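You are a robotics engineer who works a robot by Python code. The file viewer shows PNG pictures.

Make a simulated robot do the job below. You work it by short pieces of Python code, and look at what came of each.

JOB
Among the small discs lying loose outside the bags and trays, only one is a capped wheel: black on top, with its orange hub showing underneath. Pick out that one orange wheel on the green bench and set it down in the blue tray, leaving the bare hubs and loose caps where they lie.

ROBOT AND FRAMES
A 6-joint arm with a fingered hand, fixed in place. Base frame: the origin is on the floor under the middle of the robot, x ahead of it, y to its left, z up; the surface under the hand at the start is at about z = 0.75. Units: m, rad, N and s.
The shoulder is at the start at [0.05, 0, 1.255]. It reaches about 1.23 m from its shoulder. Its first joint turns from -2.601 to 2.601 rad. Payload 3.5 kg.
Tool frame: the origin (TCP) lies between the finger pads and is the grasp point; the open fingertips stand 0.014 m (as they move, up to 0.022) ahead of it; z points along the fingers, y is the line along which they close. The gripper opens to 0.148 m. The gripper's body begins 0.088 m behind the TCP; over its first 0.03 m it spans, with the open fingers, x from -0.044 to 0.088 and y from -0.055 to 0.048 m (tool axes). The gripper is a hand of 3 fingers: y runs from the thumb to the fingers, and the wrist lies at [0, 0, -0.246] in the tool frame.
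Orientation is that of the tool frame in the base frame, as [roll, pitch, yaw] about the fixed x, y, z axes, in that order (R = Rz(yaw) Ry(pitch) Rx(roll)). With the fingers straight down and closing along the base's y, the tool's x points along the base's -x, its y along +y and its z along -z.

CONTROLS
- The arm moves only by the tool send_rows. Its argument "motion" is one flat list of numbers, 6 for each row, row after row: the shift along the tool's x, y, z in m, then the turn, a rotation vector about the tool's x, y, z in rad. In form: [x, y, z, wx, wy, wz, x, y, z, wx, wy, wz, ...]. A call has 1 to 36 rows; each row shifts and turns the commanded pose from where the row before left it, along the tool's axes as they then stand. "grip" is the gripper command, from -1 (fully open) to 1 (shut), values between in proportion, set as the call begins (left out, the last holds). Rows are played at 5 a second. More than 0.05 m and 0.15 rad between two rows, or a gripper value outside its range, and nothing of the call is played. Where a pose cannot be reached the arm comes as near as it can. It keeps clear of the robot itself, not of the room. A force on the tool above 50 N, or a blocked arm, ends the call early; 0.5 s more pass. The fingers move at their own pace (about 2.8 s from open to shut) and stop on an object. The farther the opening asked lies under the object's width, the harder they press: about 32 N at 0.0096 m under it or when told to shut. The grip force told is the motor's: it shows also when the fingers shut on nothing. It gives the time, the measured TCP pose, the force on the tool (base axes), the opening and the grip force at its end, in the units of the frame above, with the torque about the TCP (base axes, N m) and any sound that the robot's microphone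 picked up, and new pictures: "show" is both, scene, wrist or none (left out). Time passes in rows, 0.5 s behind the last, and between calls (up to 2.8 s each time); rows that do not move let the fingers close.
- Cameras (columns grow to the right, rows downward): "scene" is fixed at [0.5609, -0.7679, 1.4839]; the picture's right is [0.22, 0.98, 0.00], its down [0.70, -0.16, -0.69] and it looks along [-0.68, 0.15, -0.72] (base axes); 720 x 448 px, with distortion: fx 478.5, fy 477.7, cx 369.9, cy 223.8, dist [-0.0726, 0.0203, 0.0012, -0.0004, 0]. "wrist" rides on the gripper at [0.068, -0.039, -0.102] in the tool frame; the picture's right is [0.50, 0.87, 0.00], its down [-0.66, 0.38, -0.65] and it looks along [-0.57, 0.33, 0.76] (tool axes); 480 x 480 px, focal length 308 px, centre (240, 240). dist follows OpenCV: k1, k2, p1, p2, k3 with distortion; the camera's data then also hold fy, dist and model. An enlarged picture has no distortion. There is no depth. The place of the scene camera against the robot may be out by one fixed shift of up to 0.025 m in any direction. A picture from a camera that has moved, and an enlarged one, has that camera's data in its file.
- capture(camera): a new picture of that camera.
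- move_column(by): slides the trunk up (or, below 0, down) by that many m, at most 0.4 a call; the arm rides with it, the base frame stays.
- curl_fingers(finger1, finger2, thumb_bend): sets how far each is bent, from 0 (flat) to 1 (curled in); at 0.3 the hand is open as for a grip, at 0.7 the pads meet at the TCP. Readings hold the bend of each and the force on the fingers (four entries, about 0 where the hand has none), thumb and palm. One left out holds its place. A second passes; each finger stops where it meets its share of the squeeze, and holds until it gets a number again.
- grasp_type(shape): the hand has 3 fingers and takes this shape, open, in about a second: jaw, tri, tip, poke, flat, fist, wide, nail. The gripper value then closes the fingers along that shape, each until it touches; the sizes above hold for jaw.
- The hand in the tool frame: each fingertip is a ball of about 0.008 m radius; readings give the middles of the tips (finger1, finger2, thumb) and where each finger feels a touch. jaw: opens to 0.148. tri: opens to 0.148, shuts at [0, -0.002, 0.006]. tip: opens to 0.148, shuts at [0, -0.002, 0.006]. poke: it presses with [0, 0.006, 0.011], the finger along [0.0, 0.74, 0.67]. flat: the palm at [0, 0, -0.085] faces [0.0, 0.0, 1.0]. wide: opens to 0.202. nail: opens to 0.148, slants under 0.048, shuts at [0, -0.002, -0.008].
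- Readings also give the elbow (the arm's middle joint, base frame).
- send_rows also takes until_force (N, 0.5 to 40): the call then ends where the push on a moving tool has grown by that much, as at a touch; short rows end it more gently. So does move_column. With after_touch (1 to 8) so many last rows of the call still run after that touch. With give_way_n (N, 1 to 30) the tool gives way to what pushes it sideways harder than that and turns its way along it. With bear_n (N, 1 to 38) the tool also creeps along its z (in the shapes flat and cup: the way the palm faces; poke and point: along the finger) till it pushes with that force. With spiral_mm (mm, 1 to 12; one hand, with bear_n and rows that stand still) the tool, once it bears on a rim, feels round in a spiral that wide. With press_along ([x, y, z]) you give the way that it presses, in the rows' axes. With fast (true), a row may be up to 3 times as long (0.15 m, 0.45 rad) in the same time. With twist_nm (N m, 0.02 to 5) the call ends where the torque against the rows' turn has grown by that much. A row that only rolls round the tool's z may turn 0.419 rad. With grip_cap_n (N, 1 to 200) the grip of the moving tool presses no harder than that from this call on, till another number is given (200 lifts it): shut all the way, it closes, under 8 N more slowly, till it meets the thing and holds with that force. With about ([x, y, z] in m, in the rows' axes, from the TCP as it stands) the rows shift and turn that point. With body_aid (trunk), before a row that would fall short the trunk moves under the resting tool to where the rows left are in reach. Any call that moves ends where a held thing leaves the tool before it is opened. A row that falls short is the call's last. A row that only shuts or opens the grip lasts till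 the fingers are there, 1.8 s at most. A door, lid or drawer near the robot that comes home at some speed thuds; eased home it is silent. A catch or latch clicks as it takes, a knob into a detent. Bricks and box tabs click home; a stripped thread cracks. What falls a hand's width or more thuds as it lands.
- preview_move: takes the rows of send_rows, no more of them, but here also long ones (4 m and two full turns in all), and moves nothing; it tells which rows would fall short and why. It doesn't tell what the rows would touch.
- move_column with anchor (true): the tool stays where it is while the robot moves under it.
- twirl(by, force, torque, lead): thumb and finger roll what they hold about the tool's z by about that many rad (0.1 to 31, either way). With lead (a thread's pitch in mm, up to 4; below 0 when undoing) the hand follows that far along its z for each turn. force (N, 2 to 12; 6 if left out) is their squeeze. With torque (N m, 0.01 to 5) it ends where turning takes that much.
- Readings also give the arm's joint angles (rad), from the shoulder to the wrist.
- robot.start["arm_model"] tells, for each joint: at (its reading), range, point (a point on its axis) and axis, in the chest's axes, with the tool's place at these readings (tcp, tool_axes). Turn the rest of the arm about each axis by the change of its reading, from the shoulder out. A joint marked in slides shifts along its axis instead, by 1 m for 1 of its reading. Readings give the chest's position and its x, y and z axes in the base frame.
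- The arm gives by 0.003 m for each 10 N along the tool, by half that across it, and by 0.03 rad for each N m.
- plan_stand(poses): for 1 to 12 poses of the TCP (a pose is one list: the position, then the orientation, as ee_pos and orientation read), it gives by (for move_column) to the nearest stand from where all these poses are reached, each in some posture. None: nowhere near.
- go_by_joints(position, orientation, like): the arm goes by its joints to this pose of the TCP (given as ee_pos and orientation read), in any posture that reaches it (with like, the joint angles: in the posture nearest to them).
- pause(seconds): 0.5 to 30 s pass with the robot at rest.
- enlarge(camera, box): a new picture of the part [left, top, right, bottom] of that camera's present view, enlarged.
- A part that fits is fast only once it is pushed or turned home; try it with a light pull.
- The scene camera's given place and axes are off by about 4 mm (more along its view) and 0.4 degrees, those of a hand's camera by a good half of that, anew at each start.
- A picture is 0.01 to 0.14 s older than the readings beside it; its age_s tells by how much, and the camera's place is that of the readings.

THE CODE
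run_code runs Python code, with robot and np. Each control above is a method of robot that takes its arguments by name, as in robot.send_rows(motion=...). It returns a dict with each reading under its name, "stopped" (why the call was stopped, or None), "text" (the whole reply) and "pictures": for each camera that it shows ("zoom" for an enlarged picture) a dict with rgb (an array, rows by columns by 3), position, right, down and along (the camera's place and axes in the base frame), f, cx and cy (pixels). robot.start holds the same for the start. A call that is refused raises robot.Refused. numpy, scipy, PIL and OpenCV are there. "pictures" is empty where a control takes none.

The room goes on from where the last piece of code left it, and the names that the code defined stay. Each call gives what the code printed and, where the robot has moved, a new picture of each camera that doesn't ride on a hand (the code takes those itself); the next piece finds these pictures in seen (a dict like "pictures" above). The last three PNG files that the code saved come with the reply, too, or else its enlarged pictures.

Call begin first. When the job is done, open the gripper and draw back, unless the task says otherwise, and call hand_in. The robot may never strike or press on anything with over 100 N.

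Request:
begin()

```text
The code runs in /workdir/runs/start0.
time: 0.0
ee_pos: [-0.345, -0.5367, 1.0086]
orientation: [-3.14, -0.001, -3.141]
ft_force: [0.6, -0.6, -0.4]
wrist_torque: [-0.01, 0.0, 0.01]
opening: 0.1478
gripper_force: 0.1
shape: jaw
bend: [0.3, 0.3, 0.3]
finger forces: [0.1, 0.0, 0.0, 0.0, 0.1, 0.1]
fingertips: [[0.0714, 0.0407, 0.0063], [-0.0706, 0.0416, 0.0057], [0.0005, -0.0824, 0.0059]]
joint angles: [2.204, 0.0, 0.115, 0.112, 0.0, -1.571, 2.508]
elbow: [-0.2817, -0.4567, 1.2556]
trunk travel left (down, up): [-0.77, 0.2]
chest position: [-0.0002, 0.0003, 1.2545]
chest axes: [[1.0, 0.0, 0.0001], [0.0, 1.0, 0.0], [-0.0001, 0.0, 1.0]]
at 0 s; pictures: scene
```

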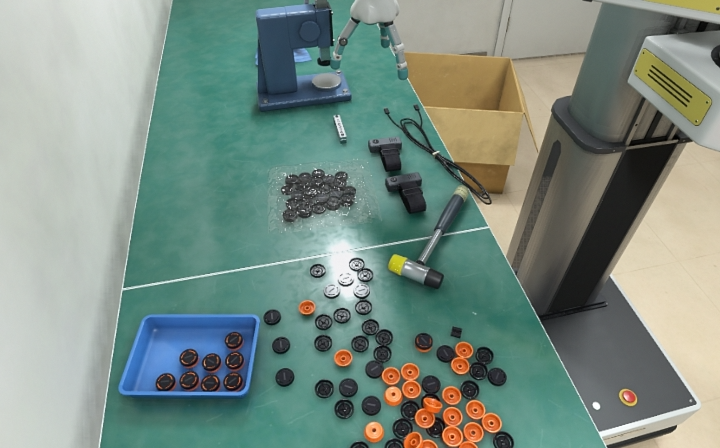

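```python
print(robot.start.keys())
print(robot.start['text'])
print(robot.start['arm_model'])
for k,v in robot.start['pictures'].items():
    print(k,{a:b for a,b in v.items() if a!='rgb'})
from PIL import Image
r=robot.enlarge(camera='scene',box=[370,300,520,420])
Image.fromarray(r['pictures']['zoom']['rgb']).save('z1.png')
print({a:b for a,b in r['pictures']['zoom'].items() if a!='rgb'})
r=robot.enlarge(camera='scene',box=[240,240,540,448])
Image.fromarray(r['pictures']['zoom']['rgb']).save('z2.png')
r=robot.enlarge(camera='scene',box=[110,290,290,420])
Image.fromarray(r['pictures']['zoom']['rgb']).save('z3.png')
```

```text
dict_keys(['stopped', 'text', 'time', 'ee_pos', 'orientation', 'ft_force', 'wrist_torque', 'opening', 'gripper_force', 'shape', 'bend', 'finger forces', 'fingertips', 'joint angles', 'elbow', 'trunk travel left (down, up)', 'chest position', 'chest axes', 'pictures', 'arm_model'])
time: 0.0
ee_pos: [-0.345, -0.5367, 1.0086]
orientation: [-3.14, -0.001, -3.141]
ft_force: [0.6, -0.6, -0.4]
wrist_torque: [-0.01, 0.0, 0.01]
opening: 0.1478
gripper_force: 0.1
shape: jaw
bend: [0.3, 0.3, 0.3]
finger forces: [0.1, 0.0, 0.0, 0.0, 0.1, 0.1]
fingertips: [[0.0714, 0.0407, 0.0063], [-0.0706, 0.0416, 0.0057], [0.0005, -0.0824, 0.0059]]
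joint angles: [2.204, 0.0, 0.115, 0.112, 0.0, -1.571, 2.508]
elbow: [-0.2817, -0.4567, 1.2556]
trunk travel left (down, up): [-0.77, 0.2]
chest position: [-0.0002, 0.0003, 1.2545]
chest axes: [[1.0, 0.0, 0.0001], [0.0, 1.0, 0.0], [-0.0001, 0.0, 1.0]]
{'at': [2.2047, 0.0, 0.11484, 0.111, 0.0, -1.5708, 2.50769], 'range': [[-2.56563, 2.56563], [0.0, 0.0], [0.0, 0.27925], [0.0, 0.27925], [-2.86234, 2.86234], [-2.00713, 2.00713], [-3.00197, 3.00197]], 'point': [[0.0501, 0.0001, -0.1099], [0.0501, 0.0001, 0.0001], [-0.2075, -0.3503, 0.0001], [-0.2851, -0.4559, 0.0001], [-0.2851, -0.4559, 0.0001], [-0.3444, -0.5364, 0.0001], [-0.3444, -0.5364, -0.0649]], 'axis': [[-0.0001, 0.0, -1.0], [0.0, 0.0, 0.0], [-0.5924, -0.8057, 0.0001], [-0.5924, -0.8057, 0.0001], [-0.5924, -0.8057, 0.0001], [-0.8057, 0.5924, 0.0001], [-0.0001, 0.0, -1.0]], 'slides': [False, False, True, True, False, False, False], 'tcp': [-0.3444, -0.5364, -0.2456], 'tool_axes': [[-1.0, 0.0, 0.0001], [0.0, 1.0, 0.0], [-0.0001, 0.0, -1.0]]}
scene {'position': array([ 0.5609, -0.7679,  1.4839]), 'right': array([0.2218, 0.9751, 0.    ]), 'down': array([ 0.7034, -0.16  , -0.6926]), 'along': array([-0.6753,  0.1536, -0.7214]), 'f': 478.5, 'cx': 369.9, 'cy': 223.8, 'fy': 477.7, 'dist': array([-0.0726,  0.0203,  0.0012, -0.0004,  0.    ]), 'model': 'radial', 'age_s': 0.085}
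wrist {'position': array([-0.4127, -0.576 ,  1.1121]), 'right': array([-0.5006,  0.8656,  0.    ]), 'down': array([0.6545, 0.3785, 0.6544]), 'along': array([ 0.5665,  0.3276, -0.7562]), 'f': 307.8, 'cx': 240.0, 'cy': 240.0, 'age_s': 0.032}
{'position': array([ 0.5609, -0.7679,  1.4839]), 'right': array([0.2218, 0.9751, 0.    ]), 'down': array([ 0.7034, -0.16  , -0.6926]), 'along': array([-0.6753,  0.1536, -0.7214]), 'f': 1743.8, 'cx': 81.2, 'cy': -278.6, 'age_s': 0.085}
at 0 s; pictures: z1.png, z2.png, z3.png
```

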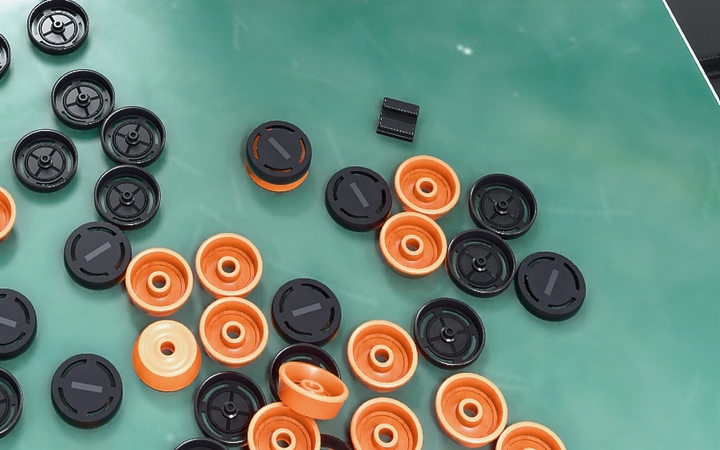

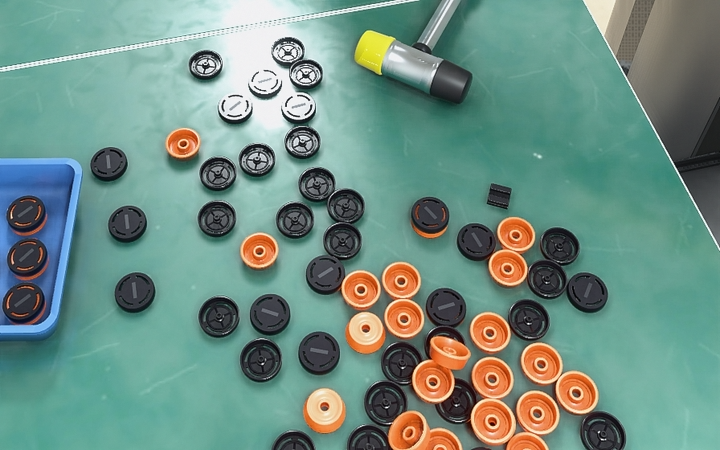

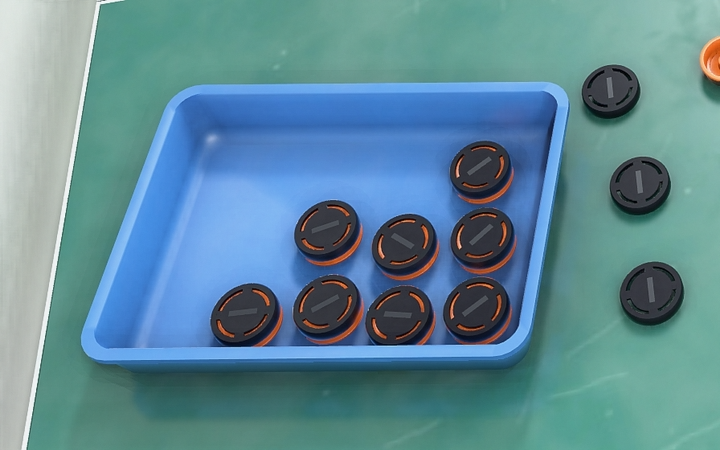

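```python
import cv2
from scipy.spatial.transform import Rotation as Rot
def ray(p,u,v):
    if 'dist' in p and p['dist'] is not None:
        K=np.array([[p['f'],0,p['cx']],[0,p.get('fy',p['f']),p['cy']],[0,0,1.]])
        x,y=cv2.undistortPoints(np.array([[[u,v]]],float),K,np.array(p['dist'],float))[0,0]
    else:
        x=(u-p['cx'])/p['f']; y=(v-p['cy'])/p['f']
    d=np.array(p['right'])*x+np.array(p['down'])*y+np.array(p['along'])
    return np.array(p['position']),d/np.linalg.norm(d)
def onz(p,u,v,z):
    o,d=ray(p,u,v); return o+d*(z-o[2])/d[2]
def proj(p,X):
    d=np.array(X)-p['position']; z=d@p['along']
    x=d@p['right']/z; y=d@p['down']/z
    if 'dist' in p:
        k1,k2,p1,p2,k3=p['dist']; r2=x*x+y*y; s=1+k1*r2+k2*r2*r2
        x,y=x*s+2*p1*x*y+p2*(r2+2*x*x), y*s+p1*(r2+2*y*y)+2*p2*x*y
    return np.array([p['cx']+p['f']*x,p['cy']+p.get('fy',p['f'])*y])
S0=robot.start['pictures']['scene']
for n,(u,v,z) in dict(wheel=(423.5,341,0.765),t1=(147,315,0.78),t2=(260,315,.78),t3=(249,394,.78),t4=(119,393,.78),ham=(415,270,.77),press=(305,100,.77)).items():
    print(n,onz(S0,u,v,z).round(4))
Image.fromarray(robot.start['pictures']['wrist']['rgb']).save('w.png')
r=robot.enlarge(camera='scene',box=[390,315,480,371])
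Z0=r['pictures']['zoom']
Image.fromarray(Z0['rgb']).save('z1.png')
print({a:b for a,b in Z0.items() if a!='rgb'})
```

```text
wheel [ 0.1765 -0.5874  0.765 ]
t1 [ 0.0311 -1.047   0.78  ]
t2 [ 0.0735 -0.8522  0.78  ]
t3 [ 0.2141 -0.8791  0.78  ]
t4 [ 0.1707 -1.0784  0.78  ]
ham [ 0.0301 -0.5595  0.77  ]
press [-0.6132 -0.6857  0.77  ]
{'position': array([ 0.5609, -0.7679,  1.4839]), 'right': array([0.2218, 0.9751, 0.    ]), 'down': array([ 0.7034, -0.16  , -0.6926]), 'along': array([-0.6753,  0.1536, -0.7214]), 'f': 3760.9, 'cx': -156.2, 'cy': -719.9, 'age_s': 0.085}
at 0 s; pictures: w.png, z1.png
```

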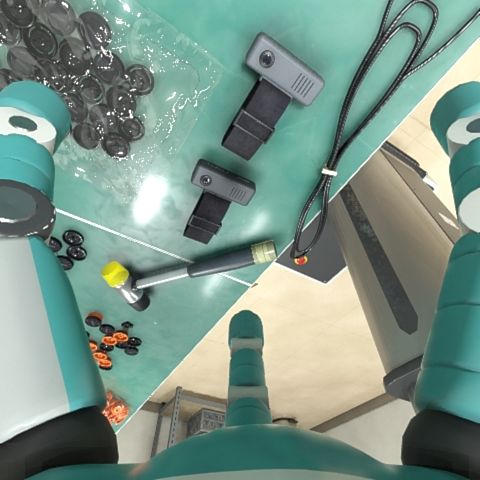

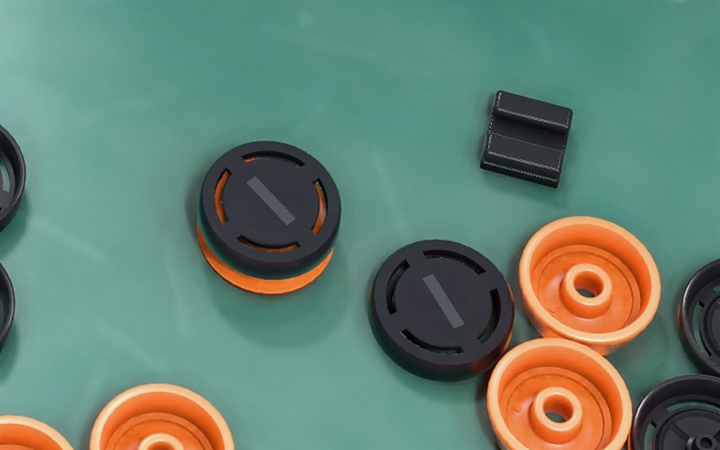

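```python
last=robot.start
def Rm(o): return Rot.from_euler('xyz',o)
def down(yaw): return Rot.from_euler('xyz',[np.pi,0,yaw])
def rows_to(pos,R,step=0.03,astep=0.1,cur=None):
    cur=cur or last
    p0=np.array(cur['ee_pos']); R0=Rm(cur['orientation'])
    pos=np.array(pos,float)
    rv=(R0.inv()*R).as_rotvec()
    n=int(max(1,np.ceil(np.linalg.norm(pos-p0)/step),np.ceil(np.linalg.norm(rv)/astep)))
    out=[];Rc=R0
    for i in range(n):
        out+=list(Rc.inv().apply((pos-p0)/n))+list(rv/n)
        Rc=Rc*Rot.from_rotvec(rv/n)
    return [float(x) for x in out]
def brief(r):
    print({k:r.get(k) for k in ['stopped','time','ee_pos','orientation','ft_force','opening','gripper_force','finger forces','fingertips','joint angles']})
def go(pos,R,step=0.03,astep=0.1,**kw):
    global last
    m=rows_to(pos,R,step,astep)
    assert len(m)<=36*6
    last=robot.send_rows(motion=m,**kw); brief(last); return last
def save(p,n): Image.fromarray(p['rgb']).save(n)
m=rows_to([0.176,-0.587,1.0],down(np.pi))
print(robot.preview_move(motion=m)['text'])
go([0.176,-0.587,1.0],down(np.pi))
go([0.176,-0.587,0.90],down(np.pi),step=0.02)
W1=robot.capture(camera='wrist')['pictures']['wrist']; save(W1,'w.png')
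print(last['text'])
```

```text
would fall short: row 5, 13, 14, 15, 16, 17, 18 (row 5: the arm can't take that pose from this posture; short by 0.031 m and 0.0 rad; no clear posture reaches the last pose from here; with body_aid the robot looks for a place from which the rows are in reach)
fingertips at the last pose, as now bent (base frame): [[0.105, -0.546, 0.995], [0.247, -0.546, 0.995], [0.176, -0.669, 0.994]]
{'stopped': None, 'time': 2.0, 'ee_pos': [-0.1334, -0.5585, 1.0098], 'orientation': [-3.14, -0.002, -3.141], 'ft_force': [-0.6, -0.5, 0.6], 'opening': 0.1478, 'gripper_force': 0.0, 'finger forces': [0.0, 0.0, 0.0, 0.0, 0.0, 0.0], 'fingertips': [[0.0714, 0.0407, 0.0063], [-0.0706, 0.0416, 0.0057], [0.0005, -0.0824, 0.0059]], 'joint angles': [1.888, 0.0, 0.077, 0.072, -0.002, -1.571, 2.826]}
{'stopped': None, 'time': 2.6, 'ee_pos': [-0.1314, -0.5606, 1.0081], 'orientation': [-3.14, -0.001, -3.141], 'ft_force': [0.0, 0.0, 0.1], 'opening': 0.1478, 'gripper_force': 0.0, 'finger forces': [0.0, 0.0, 0.0, 0.1, 0.1, 0.1], 'fingertips': [[0.0714, 0.0407, 0.0063], [-0.0706, 0.0416, 0.0057], [0.0005, -0.0824, 0.0059]], 'joint angles': [1.883, 0.0, 0.075, 0.072, 0.0, -1.571, 2.829]}
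time: 2.6
ee_pos: [-0.1314, -0.5606, 1.0081]
orientation: [-3.14, -0.001, -3.141]
ft_force: [0.0, 0.0, 0.1]
wrist_torque: [0.02, -0.02, 0.01]
opening: 0.1478
gripper_force: 0.0
shape: jaw
bend: [0.3, 0.3, 0.3]
finger forces: [0.0, 0.0, 0.0, 0.1, 0.1, 0.1]
fingertips: [[0.0714, 0.0407, 0.0063], [-0.0706, 0.0416, 0.0057], [0.0005, -0.0824, 0.0059]]
joint angles: [1.883, 0.0, 0.075, 0.072, 0.0, -1.571, 2.829]
elbow: [-0.0987, -0.462, 1.2568]
out of reach, approached as far as the arm can: row 1 (row 1: the arm can't take that pose from this posture; short by 0.016 m and 0.0 rad)
joints allow a turn about the tool's z of: [0.175, -5.76]
trunk travel left (down, up): [-0.77, 0.2]
chest position: [-0.0003, 0.0003, 1.2545]
chest axes: [[1.0, 0.0, 0.0002], [0.0, 1.0, 0.0001], [-0.0002, -0.0001, 1.0]]
at 3 s; pictures: scene, w.png
```

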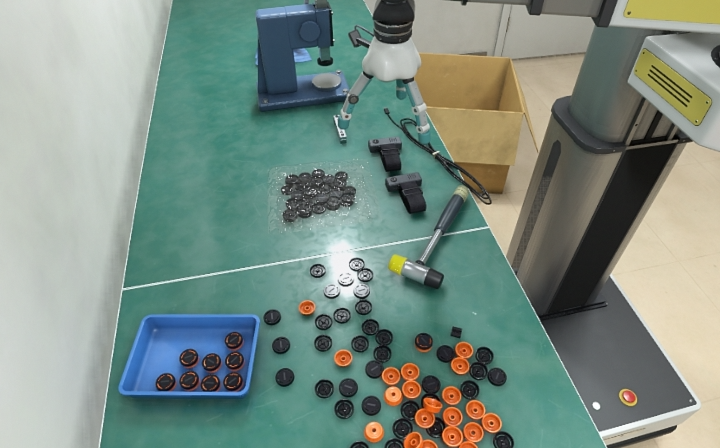

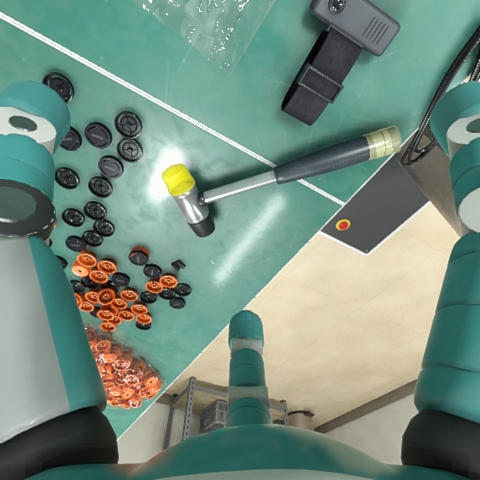

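```python
w=onz(Z0,270,197,0.768); print('wheel',w)
for n,(u,v,z) in dict(cap=(443,299,.758),hub1=(590,277,.762),hub2=(558,402,.762),hub3=(162,447,.762),clip=(528,135,.757)).items():
    p=onz(Z0,u,v,z); d=p-w; print(n,p.round(4),np.hypot(*d[:2]).round(4),np.degrees(np.arctan2(d[1],d[0])).round(1))
for n,(u,v) in dict(a=(384,338),b=(382,354),c=(375,369),d=(431,385)).items():
    p=onz(S0,u,v,.757); d=p-w; print(n,p.round(4),np.hypot(*d[:2]).round(4),np.degrees(np.arctan2(d[1],d[0])).round(1))
for yaw in [np.pi+0.6,np.pi+1.2,np.pi+2]:
    m=rows_to([0.176,-0.587,last['ee_pos'][2]],down(yaw))
    print(yaw,robot.preview_move(motion=m)['text'])
print(robot.preview_move(motion=[0,0,0.01,0,0,0]*8)['text'])
print(robot.plan_stand(poses=[[0.176,-0.587,0.76,np.pi,0,-2.0],[0.1,-0.95,0.76,np.pi,0,-2.0]])['text'])
```

```text
wheel [ 0.17597073 -0.5868898   0.768     ]
cap [ 0.202  -0.5558  0.758 ] 0.0406 50.0
hub1 [ 0.2061 -0.5249  0.762 ] 0.0689 64.1
hub2 [ 0.2316 -0.5415  0.762 ] 0.0718 39.2
hub3 [ 0.223  -0.6241  0.762 ] 0.06 -38.4
clip [ 0.168  -0.5242  0.757 ] 0.0632 97.3
a [ 0.1514 -0.6499  0.757 ] 0.0676 -111.3
b [ 0.1802 -0.6605  0.757 ] 0.0737 -86.7
c [ 0.2042 -0.6782  0.757 ] 0.0955 -72.8
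d [ 0.2514 -0.5972  0.757 ] 0.0762 -7.7
3.741592653589793 every row is in reach
fingertips at the last pose, as now bent (base frame): [[0.095, -0.59, 1.003], [0.212, -0.51, 1.004], [0.223, -0.651, 1.003]]
4.341592653589793 every row is in reach
fingertips at the last pose, as now bent (base frame): [[0.113, -0.635, 1.003], [0.164, -0.502, 1.004], [0.253, -0.613, 1.003]]
5.141592653589793 every row is in reach
fingertips at the last pose, as now bent (base frame): [[0.169, -0.665, 1.003], [0.11, -0.536, 1.004], [0.252, -0.549, 1.004]]
would fall short: row 1, 2, 3, 4, 5, 6, 7, 8 (row 1: the arm can't take that pose from this posture; short by 0.01 m and 0.0 rad; no clear posture reaches the last pose from here; with body_aid the robot looks for a place from which the rows are in reach)
fingertips at the last pose, as now bent (base frame): [[-0.202, -0.516, 0.923], [-0.06, -0.516, 0.923], [-0.131, -0.639, 0.923]]
by: None
at 3 s; pictures: scene
```

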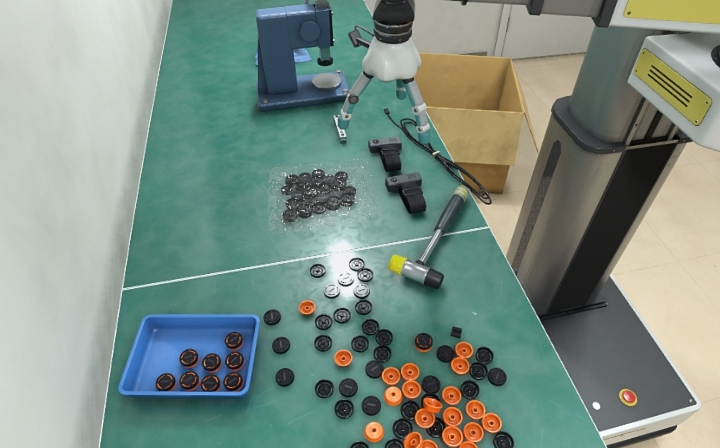

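```python
YAW=np.radians(-100)
for p in [[0.176,-0.587,0.76],[0.1,-0.9,0.76],[0.1,-0.93,0.76],[0.1,-0.96,0.76],[0.1,-0.99,0.76],[0.1,-0.96,0.86],[0.176,-0.587,0.86]]:
    print(p,robot.plan_stand(poses=[p+[np.pi,0,YAW]])['text'])
for p in [[0.1,-0.9],[0.1,-0.96],[0.1,-0.99]]:
    m=rows_to(p+[last['ee_pos'][2]],down(YAW))
    print(p,robot.preview_move(motion=m)['text'])
go([0.176,-0.587,last['ee_pos'][2]],down(YAW),step=0.025)
W1=robot.capture(camera='wrist')['pictures']['wrist']; save(W1,'w.png')
```

```text
[0.176, -0.587, 0.76] by: None
[0.1, -0.9, 0.76] by: None
[0.1, -0.93, 0.76] by: None
[0.1, -0.96, 0.76] by: None
[0.1, -0.99, 0.76] by: None
[0.1, -0.96, 0.86] by: None
[0.176, -0.587, 0.86] by: None
[0.1, -0.9] every row is in reach
fingertips at the last pose, as now bent (base frame): [[0.048, -0.959, 1.003], [0.073, -0.82, 1.003], [0.181, -0.911, 1.003]]
[0.1, -0.96] every row is in reach
fingertips at the last pose, as now bent (base frame): [[0.048, -1.019, 1.002], [0.072, -0.879, 1.003], [0.181, -0.971, 1.003]]
[0.1, -0.99] every row is in reach
fingertips at the last pose, as now bent (base frame): [[0.047, -1.049, 1.002], [0.072, -0.91, 1.003], [0.181, -1.001, 1.003]]
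{'stopped': None, 'time': 6.0, 'ee_pos': [0.1742, -0.5831, 1.0101], 'orientation': [3.14, 0.005, -1.742], 'ft_force': [-0.2, 0.8, -0.3], 'opening': 0.1478, 'gripper_force': 0.2, 'finger forces': [0.0, 0.1, 0.0, 0.0, 0.1, 0.0], 'fingertips': [[0.0714, 0.0407, 0.0063], [-0.0706, 0.0416, 0.0057], [0.0005, -0.0824, 0.0059]], 'joint angles': [1.36, 0.0, 0.08, 0.077, 0.0, -1.574, 1.955]}
at 6 s; pictures: scene, w.png
```

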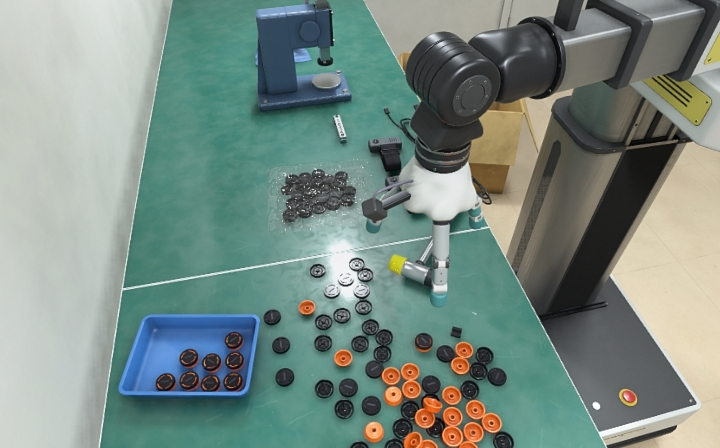

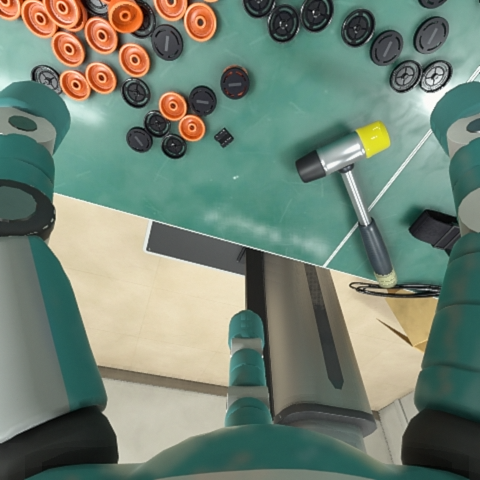

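```python
r=robot.enlarge(camera='wrist',box=[195,42,275,122]); A1=r['pictures']['zoom']; save(A1,'a1.png')
print(r['text'])
last=robot.move_column(by=-0.13); print(last['text'])
last=robot.pause(seconds=0.5); brief(last)
W2=robot.capture(camera='wrist')['pictures']['wrist']; save(W2,'w.png')
c=proj(W2,w); print(c)
r=robot.enlarge(camera='wrist',box=[int(c[0]-60),int(c[1]-60),int(c[0]+60),int(c[1]+60)]); A2=r['pictures']['zoom']; save(A2,'a2.png')
```

```text
6.00 times; it has an f, cx and cy of its own
time: 7.9
ee_pos: [0.1753, -0.5832, 0.8786]
orientation: [3.14, 0.005, -1.744]
ft_force: [-0.5, 0.0, 0.5]
wrist_torque: [0.03, 0.0, 0.03]
opening: 0.1478
gripper_force: 0.0
shape: jaw
bend: [0.3, 0.3, 0.3]
finger forces: [0.0, 0.1, 0.0, 0.0, 0.1, 0.2]
fingertips: [[0.0714, 0.0407, 0.0063], [-0.0706, 0.0416, 0.0057], [0.0005, -0.0824, 0.0059]]
joint angles: [1.36, 0.0, 0.08, 0.077, 0.0, -1.574, 1.955]
elbow: [0.1523, -0.4865, 1.1239]
trunk travel left (down, up): [-0.64, 0.33]
chest position: [0.0003, 0.0007, 1.1246]
chest axes: [[1.0, 0.0, 0.0], [0.0, 1.0, 0.0001], [0.0, -0.0001, 1.0]]
{'stopped': None, 'time': 8.4, 'ee_pos': [0.1757, -0.5824, 0.8787], 'orientation': [3.14, 0.005, -1.744], 'ft_force': [0.2, -0.3, 0.3], 'opening': 0.1478, 'gripper_force': 0.0, 'finger forces': [0.1, 0.1, 0.0, 0.0, 0.1, 0.0], 'fingertips': [[0.0714, 0.0407, 0.0063], [-0.0706, 0.0416, 0.0057], [0.0005, -0.0824, 0.0059]], 'joint angles': [1.36, 0.0, 0.08, 0.077, 0.0, -1.574, 1.955]}
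[239.71822487 118.01264257]
at 8 s; pictures: scene, a1.png, w.png, a2.png
```

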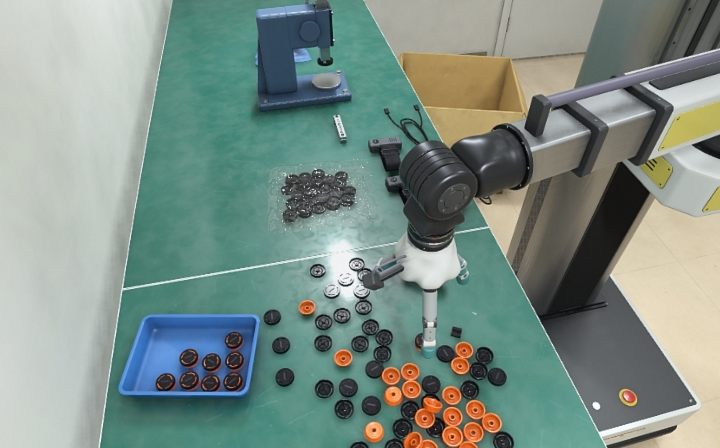

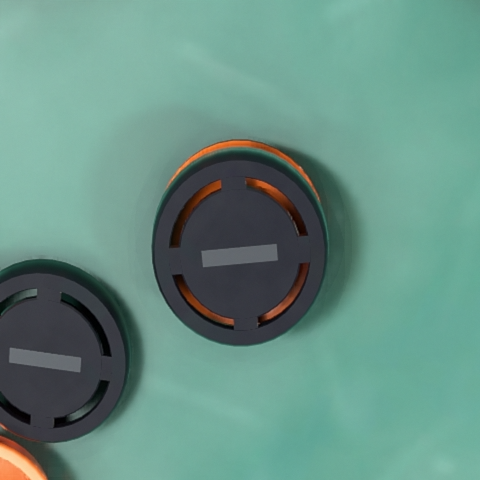

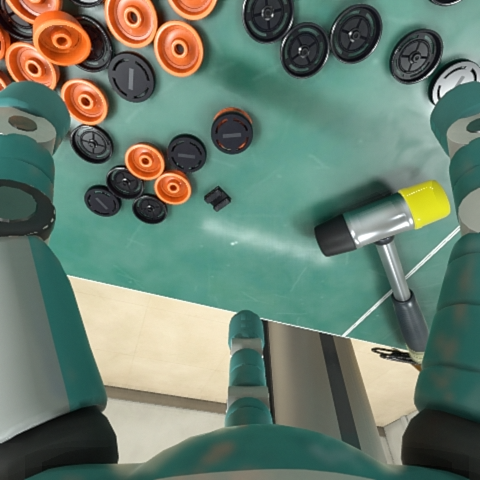

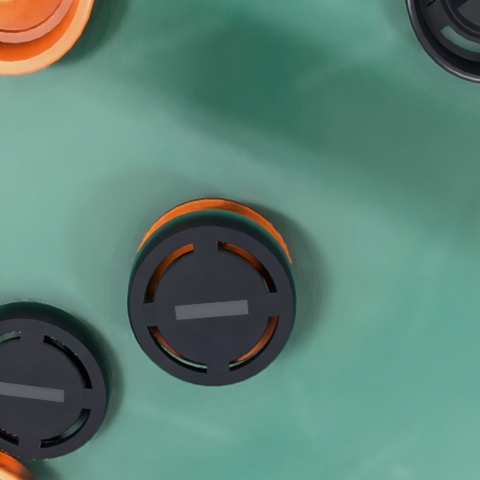

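```python
def tri(obs):
    A=np.zeros((3,3));b=np.zeros(3)
    for p,u,v in obs:
        o,d=ray(p,u,v);M=np.eye(3)-np.outer(d,d);A+=M;b+=M@o
    X=np.linalg.solve(A,b)
    return X,[np.round(proj(p,X)-[u,v],1) for p,u,v in obs]
print(tri([(A1,240,255),(A2,212,309.5)]))
print(tri([(Z0,270,200),(A2,212,309.5)]))
for z in [.76,.765,.77,.775]: print(z,onz(A1,240,255,z),onz(A2,212,309.5,z),onz(Z0,270,200,z))
go([0.15,-0.68,last['ee_pos'][2]],down(YAW),step=0.02)
last=robot.pause(seconds=1.0); brief(last)
W3=robot.capture(camera='wrist')['pictures']['wrist']; save(W3,'w.png')
c=proj(W3,[0.183,-0.577,.768]); print(c)
r=robot.enlarge(camera='wrist',box=[int(c[0]-50),int(c[1]-50),int(c[0]+50),int(c[1]+50)]); A3=r['pictures']['zoom']; save(A3,'a3.png')
```

```text
(array([ 0.17641085, -0.57326692,  0.76648766]), [array([-2.4, -0.2]), array([2.2, 0.1])])
(array([ 0.18031557, -0.58454857,  0.78020923]), [array([ 21.5, -17. ]), array([  0.5, -38. ])])
0.76 [ 0.17554429 -0.57177287  0.76      ] [ 0.17605576 -0.5706055   0.76      ] [ 0.1723666  -0.58508429  0.76      ]
0.765 [ 0.1759182  -0.57299941  0.765     ] [ 0.1766235  -0.57258206  0.765     ] [ 0.17505021 -0.58634701  0.765     ]
0.77 [ 0.17629211 -0.57422594  0.77      ] [ 0.17719124 -0.57455863  0.77      ] [ 0.17773383 -0.58760972  0.77      ]
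0.775 [ 0.17666601 -0.57545247  0.775     ] [ 0.17775898 -0.5765352   0.775     ] [ 0.18041744 -0.58887243  0.775     ]
{'stopped': None, 'time': 10.0, 'ee_pos': [0.1507, -0.6813, 0.8793], 'orientation': [3.141, -0.003, -1.746], 'ft_force': [0.7, -0.6, 1.1], 'opening': 0.1478, 'gripper_force': 0.0, 'finger forces': [0.0, 0.1, 0.1, 0.0, 0.0, 0.0], 'fingertips': [[0.0714, 0.0407, 0.0063], [-0.0706, 0.0416, 0.0057], [0.0005, -0.0824, 0.0059]], 'joint angles': [1.424, 0.0, 0.126, 0.122, -0.002, -1.569, 1.89]}
{'stopped': None, 'time': 11.0, 'ee_pos': [0.1502, -0.6815, 0.8792], 'orientation': [3.141, -0.003, -1.746], 'ft_force': [-0.9, -0.7, -0.9], 'opening': 0.1478, 'gripper_force': 0.1, 'finger forces': [0.1, 0.1, 0.0, 0.0, 0.0, 0.0], 'fingertips': [[0.0714, 0.0407, 0.0063], [-0.0706, 0.0416, 0.0057], [0.0005, -0.0824, 0.0059]], 'joint angles': [1.426, 0.0, 0.126, 0.122, -0.002, -1.567, 1.89]}
[160.91869925 223.30341086]
at 11 s; pictures: scene, w.png, a3.png
```

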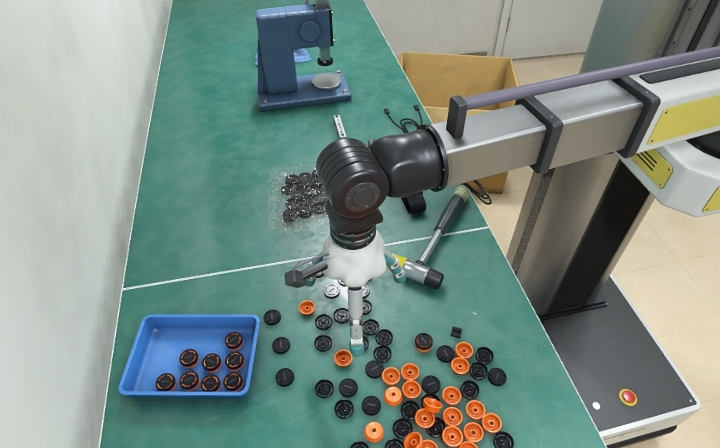

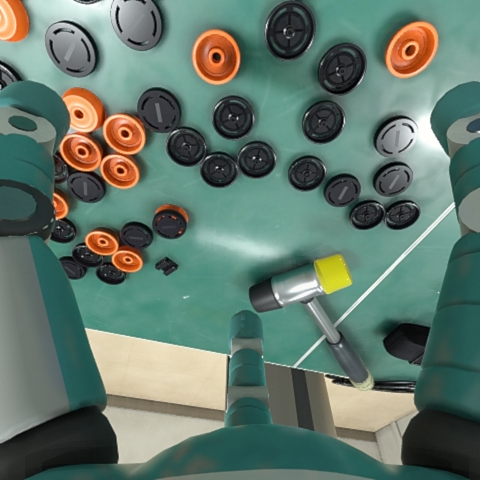

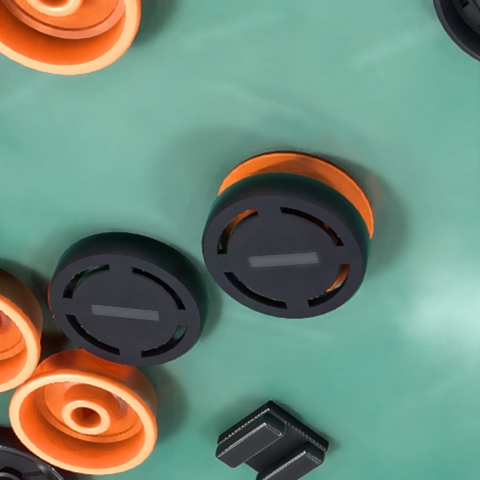

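```python
X,e=tri([(A1,240,255),(A2,212,309.5),(A3,283,260.5)]);print(X,e)
print(tri([(A2,212,309.5),(A3,283,260.5)]))
print('cap',tri([(A1,45,360),(A3,125,312.5)]))
go([0.10,-0.96,last['ee_pos'][2]],down(YAW),step=0.025)
last=robot.pause(seconds=1.0); brief(last)
W4=robot.capture(camera='wrist')['pictures']['wrist']; save(W4,'w.png')
```

```text
[ 0.17603691 -0.5728351   0.76526565] [array([-1.1,  1.2]), array([3.5, 0.3]), array([-2.5, -1.1])]
(array([ 0.17602833, -0.57213844,  0.76431123]), [array([2.4, 1.7]), array([-2.3, -1.5])])
cap (array([ 0.20260382, -0.54193542,  0.75674195]), [array([1.4, 0.9]), array([-1.4, -0.6])])
{'stopped': None, 'time': 13.8, 'ee_pos': [0.096, -0.9615, 0.8789], 'orientation': [3.141, -0.001, -1.746], 'ft_force': [0.3, -0.9, -0.5], 'opening': 0.1478, 'gripper_force': 0.0, 'finger forces': [0.0, 0.1, 0.0, 0.0, 0.0, 0.1], 'fingertips': [[0.0714, 0.0407, 0.0063], [-0.0706, 0.0416, 0.0057], [0.0005, -0.0824, 0.0059]], 'joint angles': [1.522, 0.0, 0.262, 0.26, -0.002, -1.569, 1.792]}
{'stopped': None, 'time': 14.8, 'ee_pos': [0.0957, -0.9613, 0.8787], 'orientation': [3.141, -0.003, -1.746], 'ft_force': [-0.5, -0.4, 0.5], 'opening': 0.1478, 'gripper_force': 0.1, 'finger forces': [0.0, 0.1, 0.0, 0.1, 0.0, 0.0], 'fingertips': [[0.0714, 0.0407, 0.0063], [-0.0706, 0.0416, 0.0057], [0.0005, -0.0824, 0.0059]], 'joint angles': [1.522, 0.0, 0.262, 0.26, -0.002, -1.567, 1.792]}
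at 15 s; pictures: scene, w.png
```

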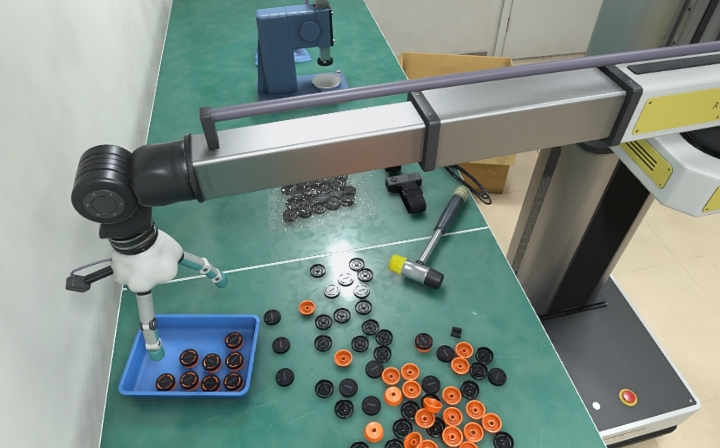

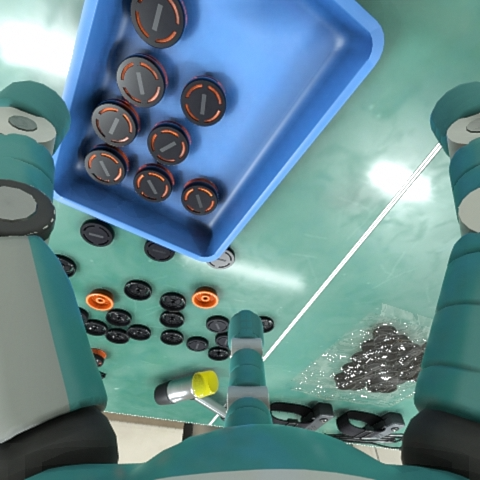

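```python
for n,(u,v) in dict(a=(158,17),b=(141,80),c=(204,102),d=(115,123),e=(169,145),f=(105,165),g=(153,184),h=(199,198)).items():
    print(n,onz(W4,u,v,.768).round(4))
for z in [.78,.79]:
  for n,(u,v) in dict(c1=(390,38),c2=(212,267),c3=(47,199),c4=(85,0),c5=(355,0)).items():
    print(z,n,onz(W4,u,v,z).round(4))
  for n,(u,v) in dict(t1=(145,314),t2=(261,314),t3=(249,396),t4=(117,394)).items():
    print(z,n,(onz(S0,u,v,z)+[0,0.013,0]).round(4))
print('floor corner',onz(W4,335,45,.752))
print('wall',onz(S0,123,288,.75),onz(S0,100,445,.75))
go([0.176,-0.573,last['ee_pos'][2]],down(YAW),step=0.025)
last=robot.grasp_type(shape='tip'); brief(last)
for g in [0.0,0.3]:
    last=robot.send_rows(motion=[0]*6*3,grip=g); print(g); brief(last)
W5=robot.capture(camera='wrist')['pictures']['wrist']; save(W5,'w.png')
```

```text
a [ 0.1598 -1.0028  0.768 ]
b [ 0.1641 -0.967   0.768 ]
c [ 0.1232 -0.9678  0.768 ]
d [ 0.1769 -0.9337  0.768 ]
e [ 0.139  -0.9307  0.768 ]
f [ 0.181  -0.8988  0.768 ]
g [ 0.1444 -0.8947  0.768 ]
h [ 0.1069 -0.8944  0.768 ]
0.78 c1 [ 0.036  -1.0388  0.78  ]
0.78 c2 [ 0.0768 -0.833   0.78  ]
0.78 c3 [ 0.2176 -0.8618  0.78  ]
0.78 c4 [ 0.1942 -0.9989  0.78  ]
0.78 c5 [ 0.0636 -1.0464  0.78  ]
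0.78 t1 [ 0.0282 -1.0377  0.78  ]
0.78 t2 [ 0.0718 -0.8374  0.78  ]
0.78 t3 [ 0.2173 -0.8663  0.78  ]
0.78 t4 [ 0.1718 -1.0683  0.78  ]
0.79 c1 [ 0.0404 -1.0387  0.79  ]
0.79 c2 [ 0.0791 -0.8431  0.79  ]
0.79 c3 [ 0.2129 -0.8704  0.79  ]
0.79 c4 [ 0.1907 -1.0007  0.79  ]
0.79 c5 [ 0.0666 -1.0458  0.79  ]
0.79 t1 [ 0.0358 -1.0337  0.79  ]
0.79 t2 [ 0.0788 -0.8362  0.79  ]
0.79 t3 [ 0.2222 -0.8647  0.79  ]
0.79 t4 [ 0.1773 -1.0638  0.79  ]
floor corner [ 0.05432302 -1.02433746  0.752     ]
wall [-0.0648961  -1.11053778  0.75      ] [ 0.23440997 -1.11060385  0.75      ]
{'stopped': None, 'time': 16.9, 'ee_pos': [0.1413, -0.7537, 0.8786], 'orientation': [3.14, 0.001, -1.746], 'ft_force': [0.4, -0.1, -0.4], 'opening': 0.1478, 'gripper_force': 0.0, 'finger forces': [0.0, 0.1, 0.1, 0.1, 0.0, 0.0], 'fingertips': [[0.0714, 0.0407, 0.0063], [-0.0706, 0.0416, 0.0057], [0.0005, -0.0824, 0.0059]], 'joint angles': [1.449, 0.0, 0.161, 0.159, 0.0, -1.573, 1.868]}
{'stopped': None, 'time': 17.8, 'ee_pos': [0.1412, -0.7539, 0.8786], 'orientation': [-3.142, 0.002, -1.746], 'ft_force': [0.6, -0.5, -0.7], 'opening': 0.1478, 'gripper_force': 0.0, 'finger forces': [0.1, 0.0, 0.0, 0.0, 0.1, 0.1], 'fingertips': [[0.0714, 0.0407, 0.0063], [-0.0706, 0.0416, 0.0057], [0.0005, -0.0824, 0.0059]], 'joint angles': [1.449, 0.0, 0.161, 0.159, 0.0, -1.574, 1.868]}
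0.0
{'stopped': None, 'time': 20.2, 'ee_pos': [0.1413, -0.7539, 0.8786], 'orientation': [-3.142, 0.002, -1.746], 'ft_force': [0.1, 0.2, 0.5], 'opening': 0.0734, 'gripper_force': 0.0, 'finger forces': [0.0, 0.1, 0.0, 0.0, 0.1, 0.0], 'fingertips': [[0.0382, 0.0215, 0.0063], [-0.0381, 0.022, 0.0061], [-0.0003, -0.0454, 0.0058]], 'joint angles': [1.449, 0.0, 0.161, 0.159, 0.0, -1.574, 1.868]}
0.3
{'stopped': None, 'time': 21.6, 'ee_pos': [0.1413, -0.7539, 0.8786], 'orientation': [-3.142, 0.002, -1.746], 'ft_force': [0.2, 0.5, 0.7], 'opening': 0.0517, 'gripper_force': 0.1, 'finger forces': [0.0, 0.0, 0.0, 0.0, 0.1, 0.1], 'fingertips': [[0.0287, 0.0174, 0.0058], [-0.029, 0.0169, 0.0055], [0.0004, -0.0342, 0.0063]], 'joint angles': [1.449, 0.0, 0.161, 0.159, 0.0, -1.574, 1.868]}
at 22 s; pictures: scene, w.png
```

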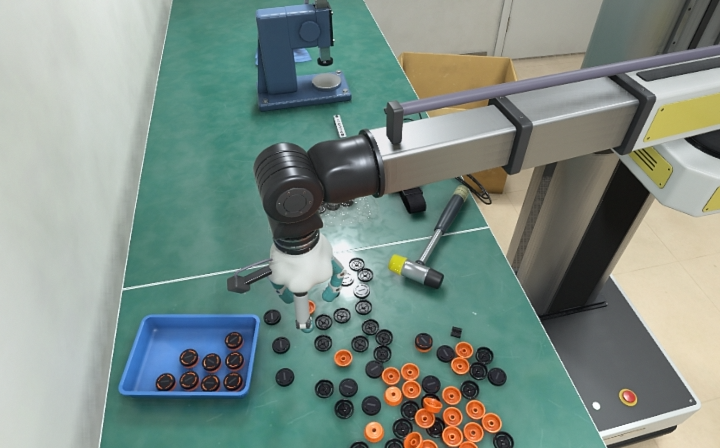

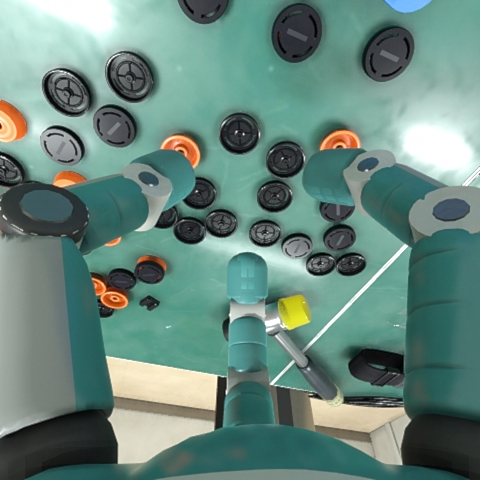

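```python
print(robot.preview_move(motion=rows_to([0.176,-0.573,last['ee_pos'][2]],down(YAW),0.015))['text'])
go([0.176,-0.573,last['ee_pos'][2]],down(YAW),step=0.015)
print(last['text'])
last=robot.pause(seconds=1.0); brief(last)
W5=robot.capture(camera='wrist')['pictures']['wrist']; save(W5,'w.png')
```

```text
every row is in reach
fingertips at the last pose, as now bent (base frame): [[0.154, -0.597, 0.872], [0.164, -0.54, 0.872], [0.209, -0.577, 0.872]]
{'stopped': None, 'time': 24.7, 'ee_pos': [0.1756, -0.5706, 0.8786], 'orientation': [3.14, 0.001, -1.746], 'ft_force': [-0.5, -0.3, 0.4], 'opening': 0.0518, 'gripper_force': 0.1, 'finger forces': [0.0, 0.1, 0.0, 0.0, 0.0, 0.0], 'fingertips': [[0.0287, 0.0174, 0.0058], [-0.029, 0.0169, 0.0055], [0.0004, -0.0342, 0.0063]], 'joint angles': [1.353, 0.0, 0.073, 0.072, 0.0, -1.573, 1.963]}
time: 24.7
ee_pos: [0.1756, -0.5706, 0.8786]
orientation: [3.14, 0.001, -1.746]
ft_force: [-0.5, -0.3, 0.4]
wrist_torque: [-0.01, 0.01, 0.01]
opening: 0.0518
gripper_force: 0.1
shape: tip
bend: [0.56, 0.56, 0.56]
finger forces: [0.0, 0.1, 0.0, 0.0, 0.0, 0.0]
fingertips: [[0.0287, 0.0174, 0.0058], [-0.029, 0.0169, 0.0055], [0.0004, -0.0342, 0.0063]]
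joint angles: [1.353, 0.0, 0.073, 0.072, 0.0, -1.573, 1.963]
elbow: [0.1525, -0.4709, 1.1275]
joints allow a turn about the tool's z of: [1.047, -4.887]
trunk travel left (down, up): [-0.64, 0.33]
chest position: [0.0011, -0.0005, 1.1252]
chest axes: [[1.0, 0.0, 0.0], [0.0, 1.0, 0.0002], [0.0, -0.0002, 1.0]]
{'stopped': None, 'time': 25.7, 'ee_pos': [0.1756, -0.5707, 0.8787], 'orientation': [-3.142, 0.002, -1.746], 'ft_force': [0.3, 0.0, -0.1], 'opening': 0.0518, 'gripper_force': 0.1, 'finger forces': [0.0, 0.0, 0.1, 0.0, 0.0, 0.1], 'fingertips': [[0.0287, 0.0174, 0.0058], [-0.029, 0.0169, 0.0055], [0.0004, -0.0342, 0.0063]], 'joint angles': [1.353, 0.0, 0.073, 0.072, 0.0, -1.574, 1.963]}
at 26 s; pictures: scene, w.png
```

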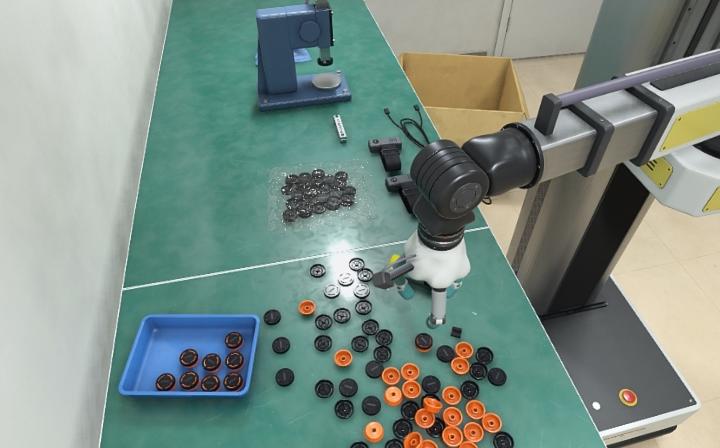

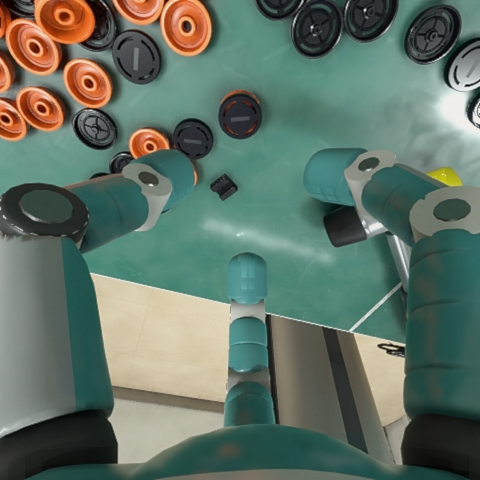

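```python
def tips(r):
    return np.array(r['ee_pos'])+Rm(r['orientation']).apply(np.array(r['fingertips']))
last=robot.move_column(by=-0.075); brief(last)
last=robot.pause(seconds=1.0); brief(last)
W6=robot.capture(camera='wrist')['pictures']['wrist']
im=W6['rgb'].copy()
for t in tips(last):
    c=proj(W6,t); print(t,c); cv2.circle(im,(int(round(c[0])),int(round(c[1]))),3,(255,0,0),-1)
c=proj(W6,X); print(c); cv2.circle(im,(int(round(c[0])),int(round(c[1]))),2,(255,255,0),-1)
Image.fromarray(im).resize((960,960)).save('w.png')
r=robot.enlarge(camera='wrist',box=[int(c[0]-60),int(c[1]-60),int(c[0]+60),int(c[1]+60)]); A4=r['pictures']['zoom']; save(A4,'a4.png')
```

```text
{'stopped': None, 'time': 27.1, 'ee_pos': [0.1776, -0.5714, 0.8038], 'orientation': [-3.142, 0.002, -1.746], 'ft_force': [0.0, 0.1, -0.3], 'opening': 0.0518, 'gripper_force': 0.1, 'finger forces': [0.0, 0.0, 0.0, 0.0, 0.1, 0.1], 'fingertips': [[0.0287, 0.0174, 0.0058], [-0.029, 0.0169, 0.0055], [0.0004, -0.0342, 0.0063]], 'joint angles': [1.353, 0.0, 0.073, 0.072, 0.0, -1.574, 1.963]}
{'stopped': None, 'time': 28.1, 'ee_pos': [0.1776, -0.5714, 0.8038], 'orientation': [-3.142, 0.002, -1.746], 'ft_force': [-0.2, 0.1, -1.4], 'opening': 0.0518, 'gripper_force': 0.1, 'finger forces': [0.0, 0.0, 0.1, 0.0, 0.1, 0.0], 'fingertips': [[0.0287, 0.0174, 0.0058], [-0.029, 0.0169, 0.0055], [0.0004, -0.0342, 0.0063]], 'joint angles': [1.353, 0.0, 0.073, 0.072, 0.0, -1.574, 1.963]}
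[ 0.15546342 -0.59661579  0.7979497 ] [314.11041895 180.49124699]
[ 0.16601337 -0.53988699  0.7983649 ] [240.23478461 268.17536722]
[ 0.21120638 -0.57774235  0.79748528] [165.71449102 176.85707012]
[243.90335899 174.28586269]
at 28 s; pictures: scene, w.png, a4.png
```

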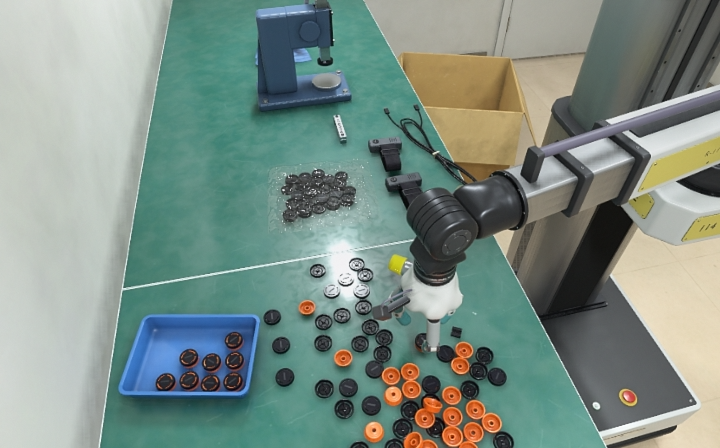

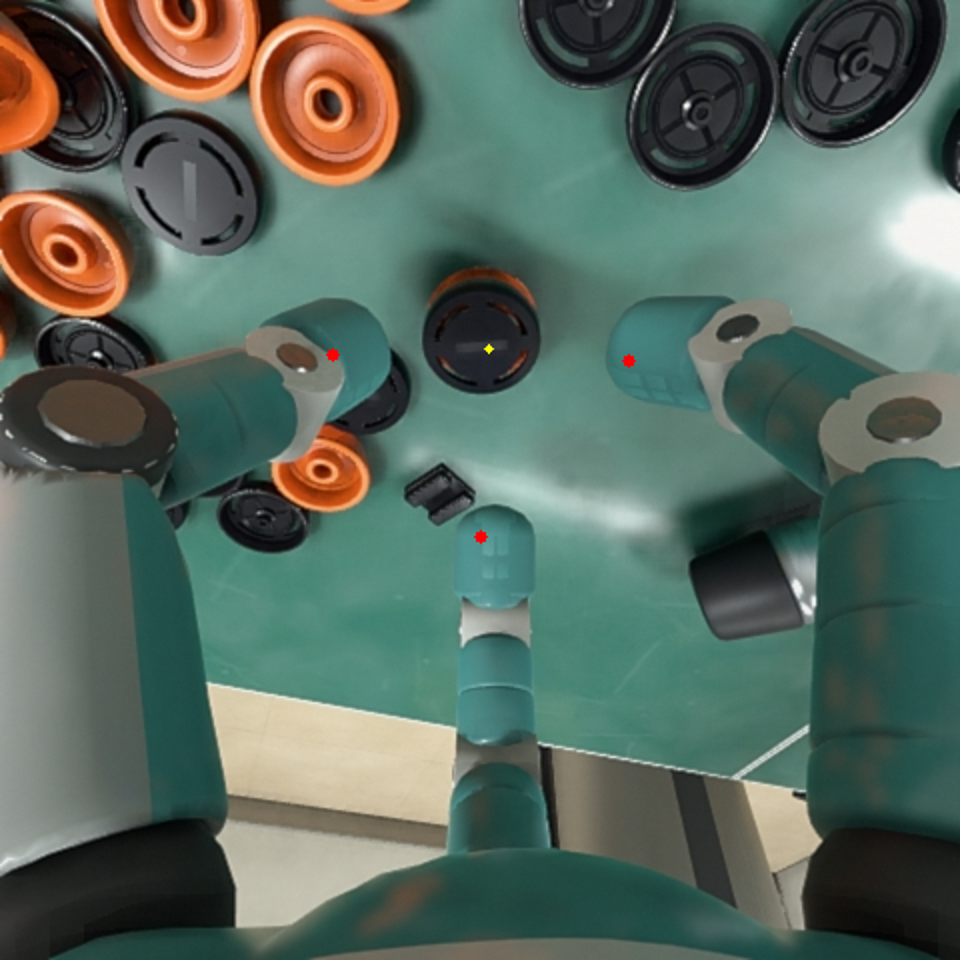

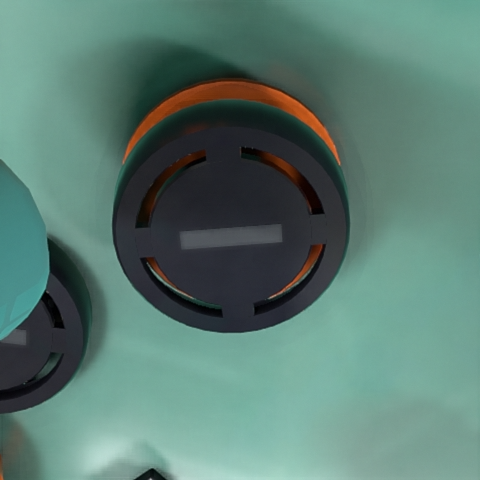

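```python
def fix(p):
    q=dict(p); q['position']=np.array(p['position'])-0.0036*np.array(p['right']); return q
X2,e=tri([(fix(A2),212,309.5),(fix(A3),283,260.5),(fix(A4),231.5,236.5),(fix(A1),240,255)]); print(X2,e)
T=onz(fix(A4),231.5,236.5,X2[2]); print(T)
last=robot.move_column(by=-0.016); brief(last)
go([T[0],T[1],last['ee_pos'][2]],down(YAW),step=0.003)
last=robot.pause(seconds=1.0); brief(last)
W7=robot.capture(camera='wrist')['pictures']['wrist']
im=W7['rgb'].copy()
for t in tips(last):
    c=proj(fix(W7),t); print(t,c); cv2.circle(im,(int(round(c[0])),int(round(c[1]))),3,(255,0,0),-1)
c=proj(fix(W7),list(last['ee_pos'][:2])+[X2[2]]); print(c); cv2.circle(im,(int(round(c[0])),int(round(c[1]))),2,(255,255,0),-1)
Image.fromarray(im).resize((960,960)).save('w.png')
r=robot.enlarge(camera='scene',box=[370,290,490,380]); save(r['pictures']['zoom'],'z1.png')
```

```text
[ 0.17973268 -0.57112929  0.76424778] [array([ 1.1, -0.2]), array([-3.8, -3.1]), array([8.5, 3.1]), array([-3.6,  1.6])]
[ 0.18090358 -0.57115564  0.76424778]
{'stopped': None, 'time': 28.8, 'ee_pos': [0.1765, -0.5711, 0.7866], 'orientation': [-3.142, 0.002, -1.746], 'ft_force': [0.0, 0.2, 0.2], 'opening': 0.0518, 'gripper_force': 0.0, 'finger forces': [0.0, 0.0, 0.0, 0.0, 0.0, 0.0], 'fingertips': [[0.0287, 0.0174, 0.0058], [-0.029, 0.0169, 0.0055], [0.0004, -0.0342, 0.0063]], 'joint angles': [1.353, 0.0, 0.073, 0.072, 0.0, -1.574, 1.963]}
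{'stopped': None, 'time': 29.7, 'ee_pos': [0.1812, -0.5706, 0.7884], 'orientation': [-3.134, -0.006, -1.746], 'ft_force': [-0.7, 0.6, -0.2], 'opening': 0.0518, 'gripper_force': 0.0, 'finger forces': [0.1, 0.1, 0.0, 0.1, 0.0, 0.0], 'fingertips': [[0.0287, 0.0174, 0.0058], [-0.029, 0.0169, 0.0055], [0.0004, -0.0342, 0.0063]], 'joint angles': [1.346, 0.0, 0.073, 0.07, 0.003, -1.562, 1.969]}
{'stopped': None, 'time': 30.7, 'ee_pos': [0.1811, -0.5709, 0.7884], 'orientation': [-3.139, -0.003, -1.745], 'ft_force': [-0.1, 0.6, -0.5], 'opening': 0.0518, 'gripper_force': 0.1, 'finger forces': [0.1, 0.0, 0.1, 0.1, 0.1, 0.0], 'fingertips': [[0.0287, 0.0174, 0.0058], [-0.029, 0.0169, 0.0055], [0.0004, -0.0342, 0.0063]], 'joint angles': [1.346, 0.0, 0.073, 0.072, 0.002, -1.567, 1.97]}
[ 0.15900081 -0.59616954  0.78264103] [322.27379775 178.53667017]
[ 0.16949337 -0.53942873  0.78276923] [246.97361708 266.59560162]
[ 0.21472579 -0.57724279  0.78218992] [174.33183898 174.9981749 ]
[247.09772704 189.47383773]
at 31 s; pictures: scene, w.png, z1.png
```

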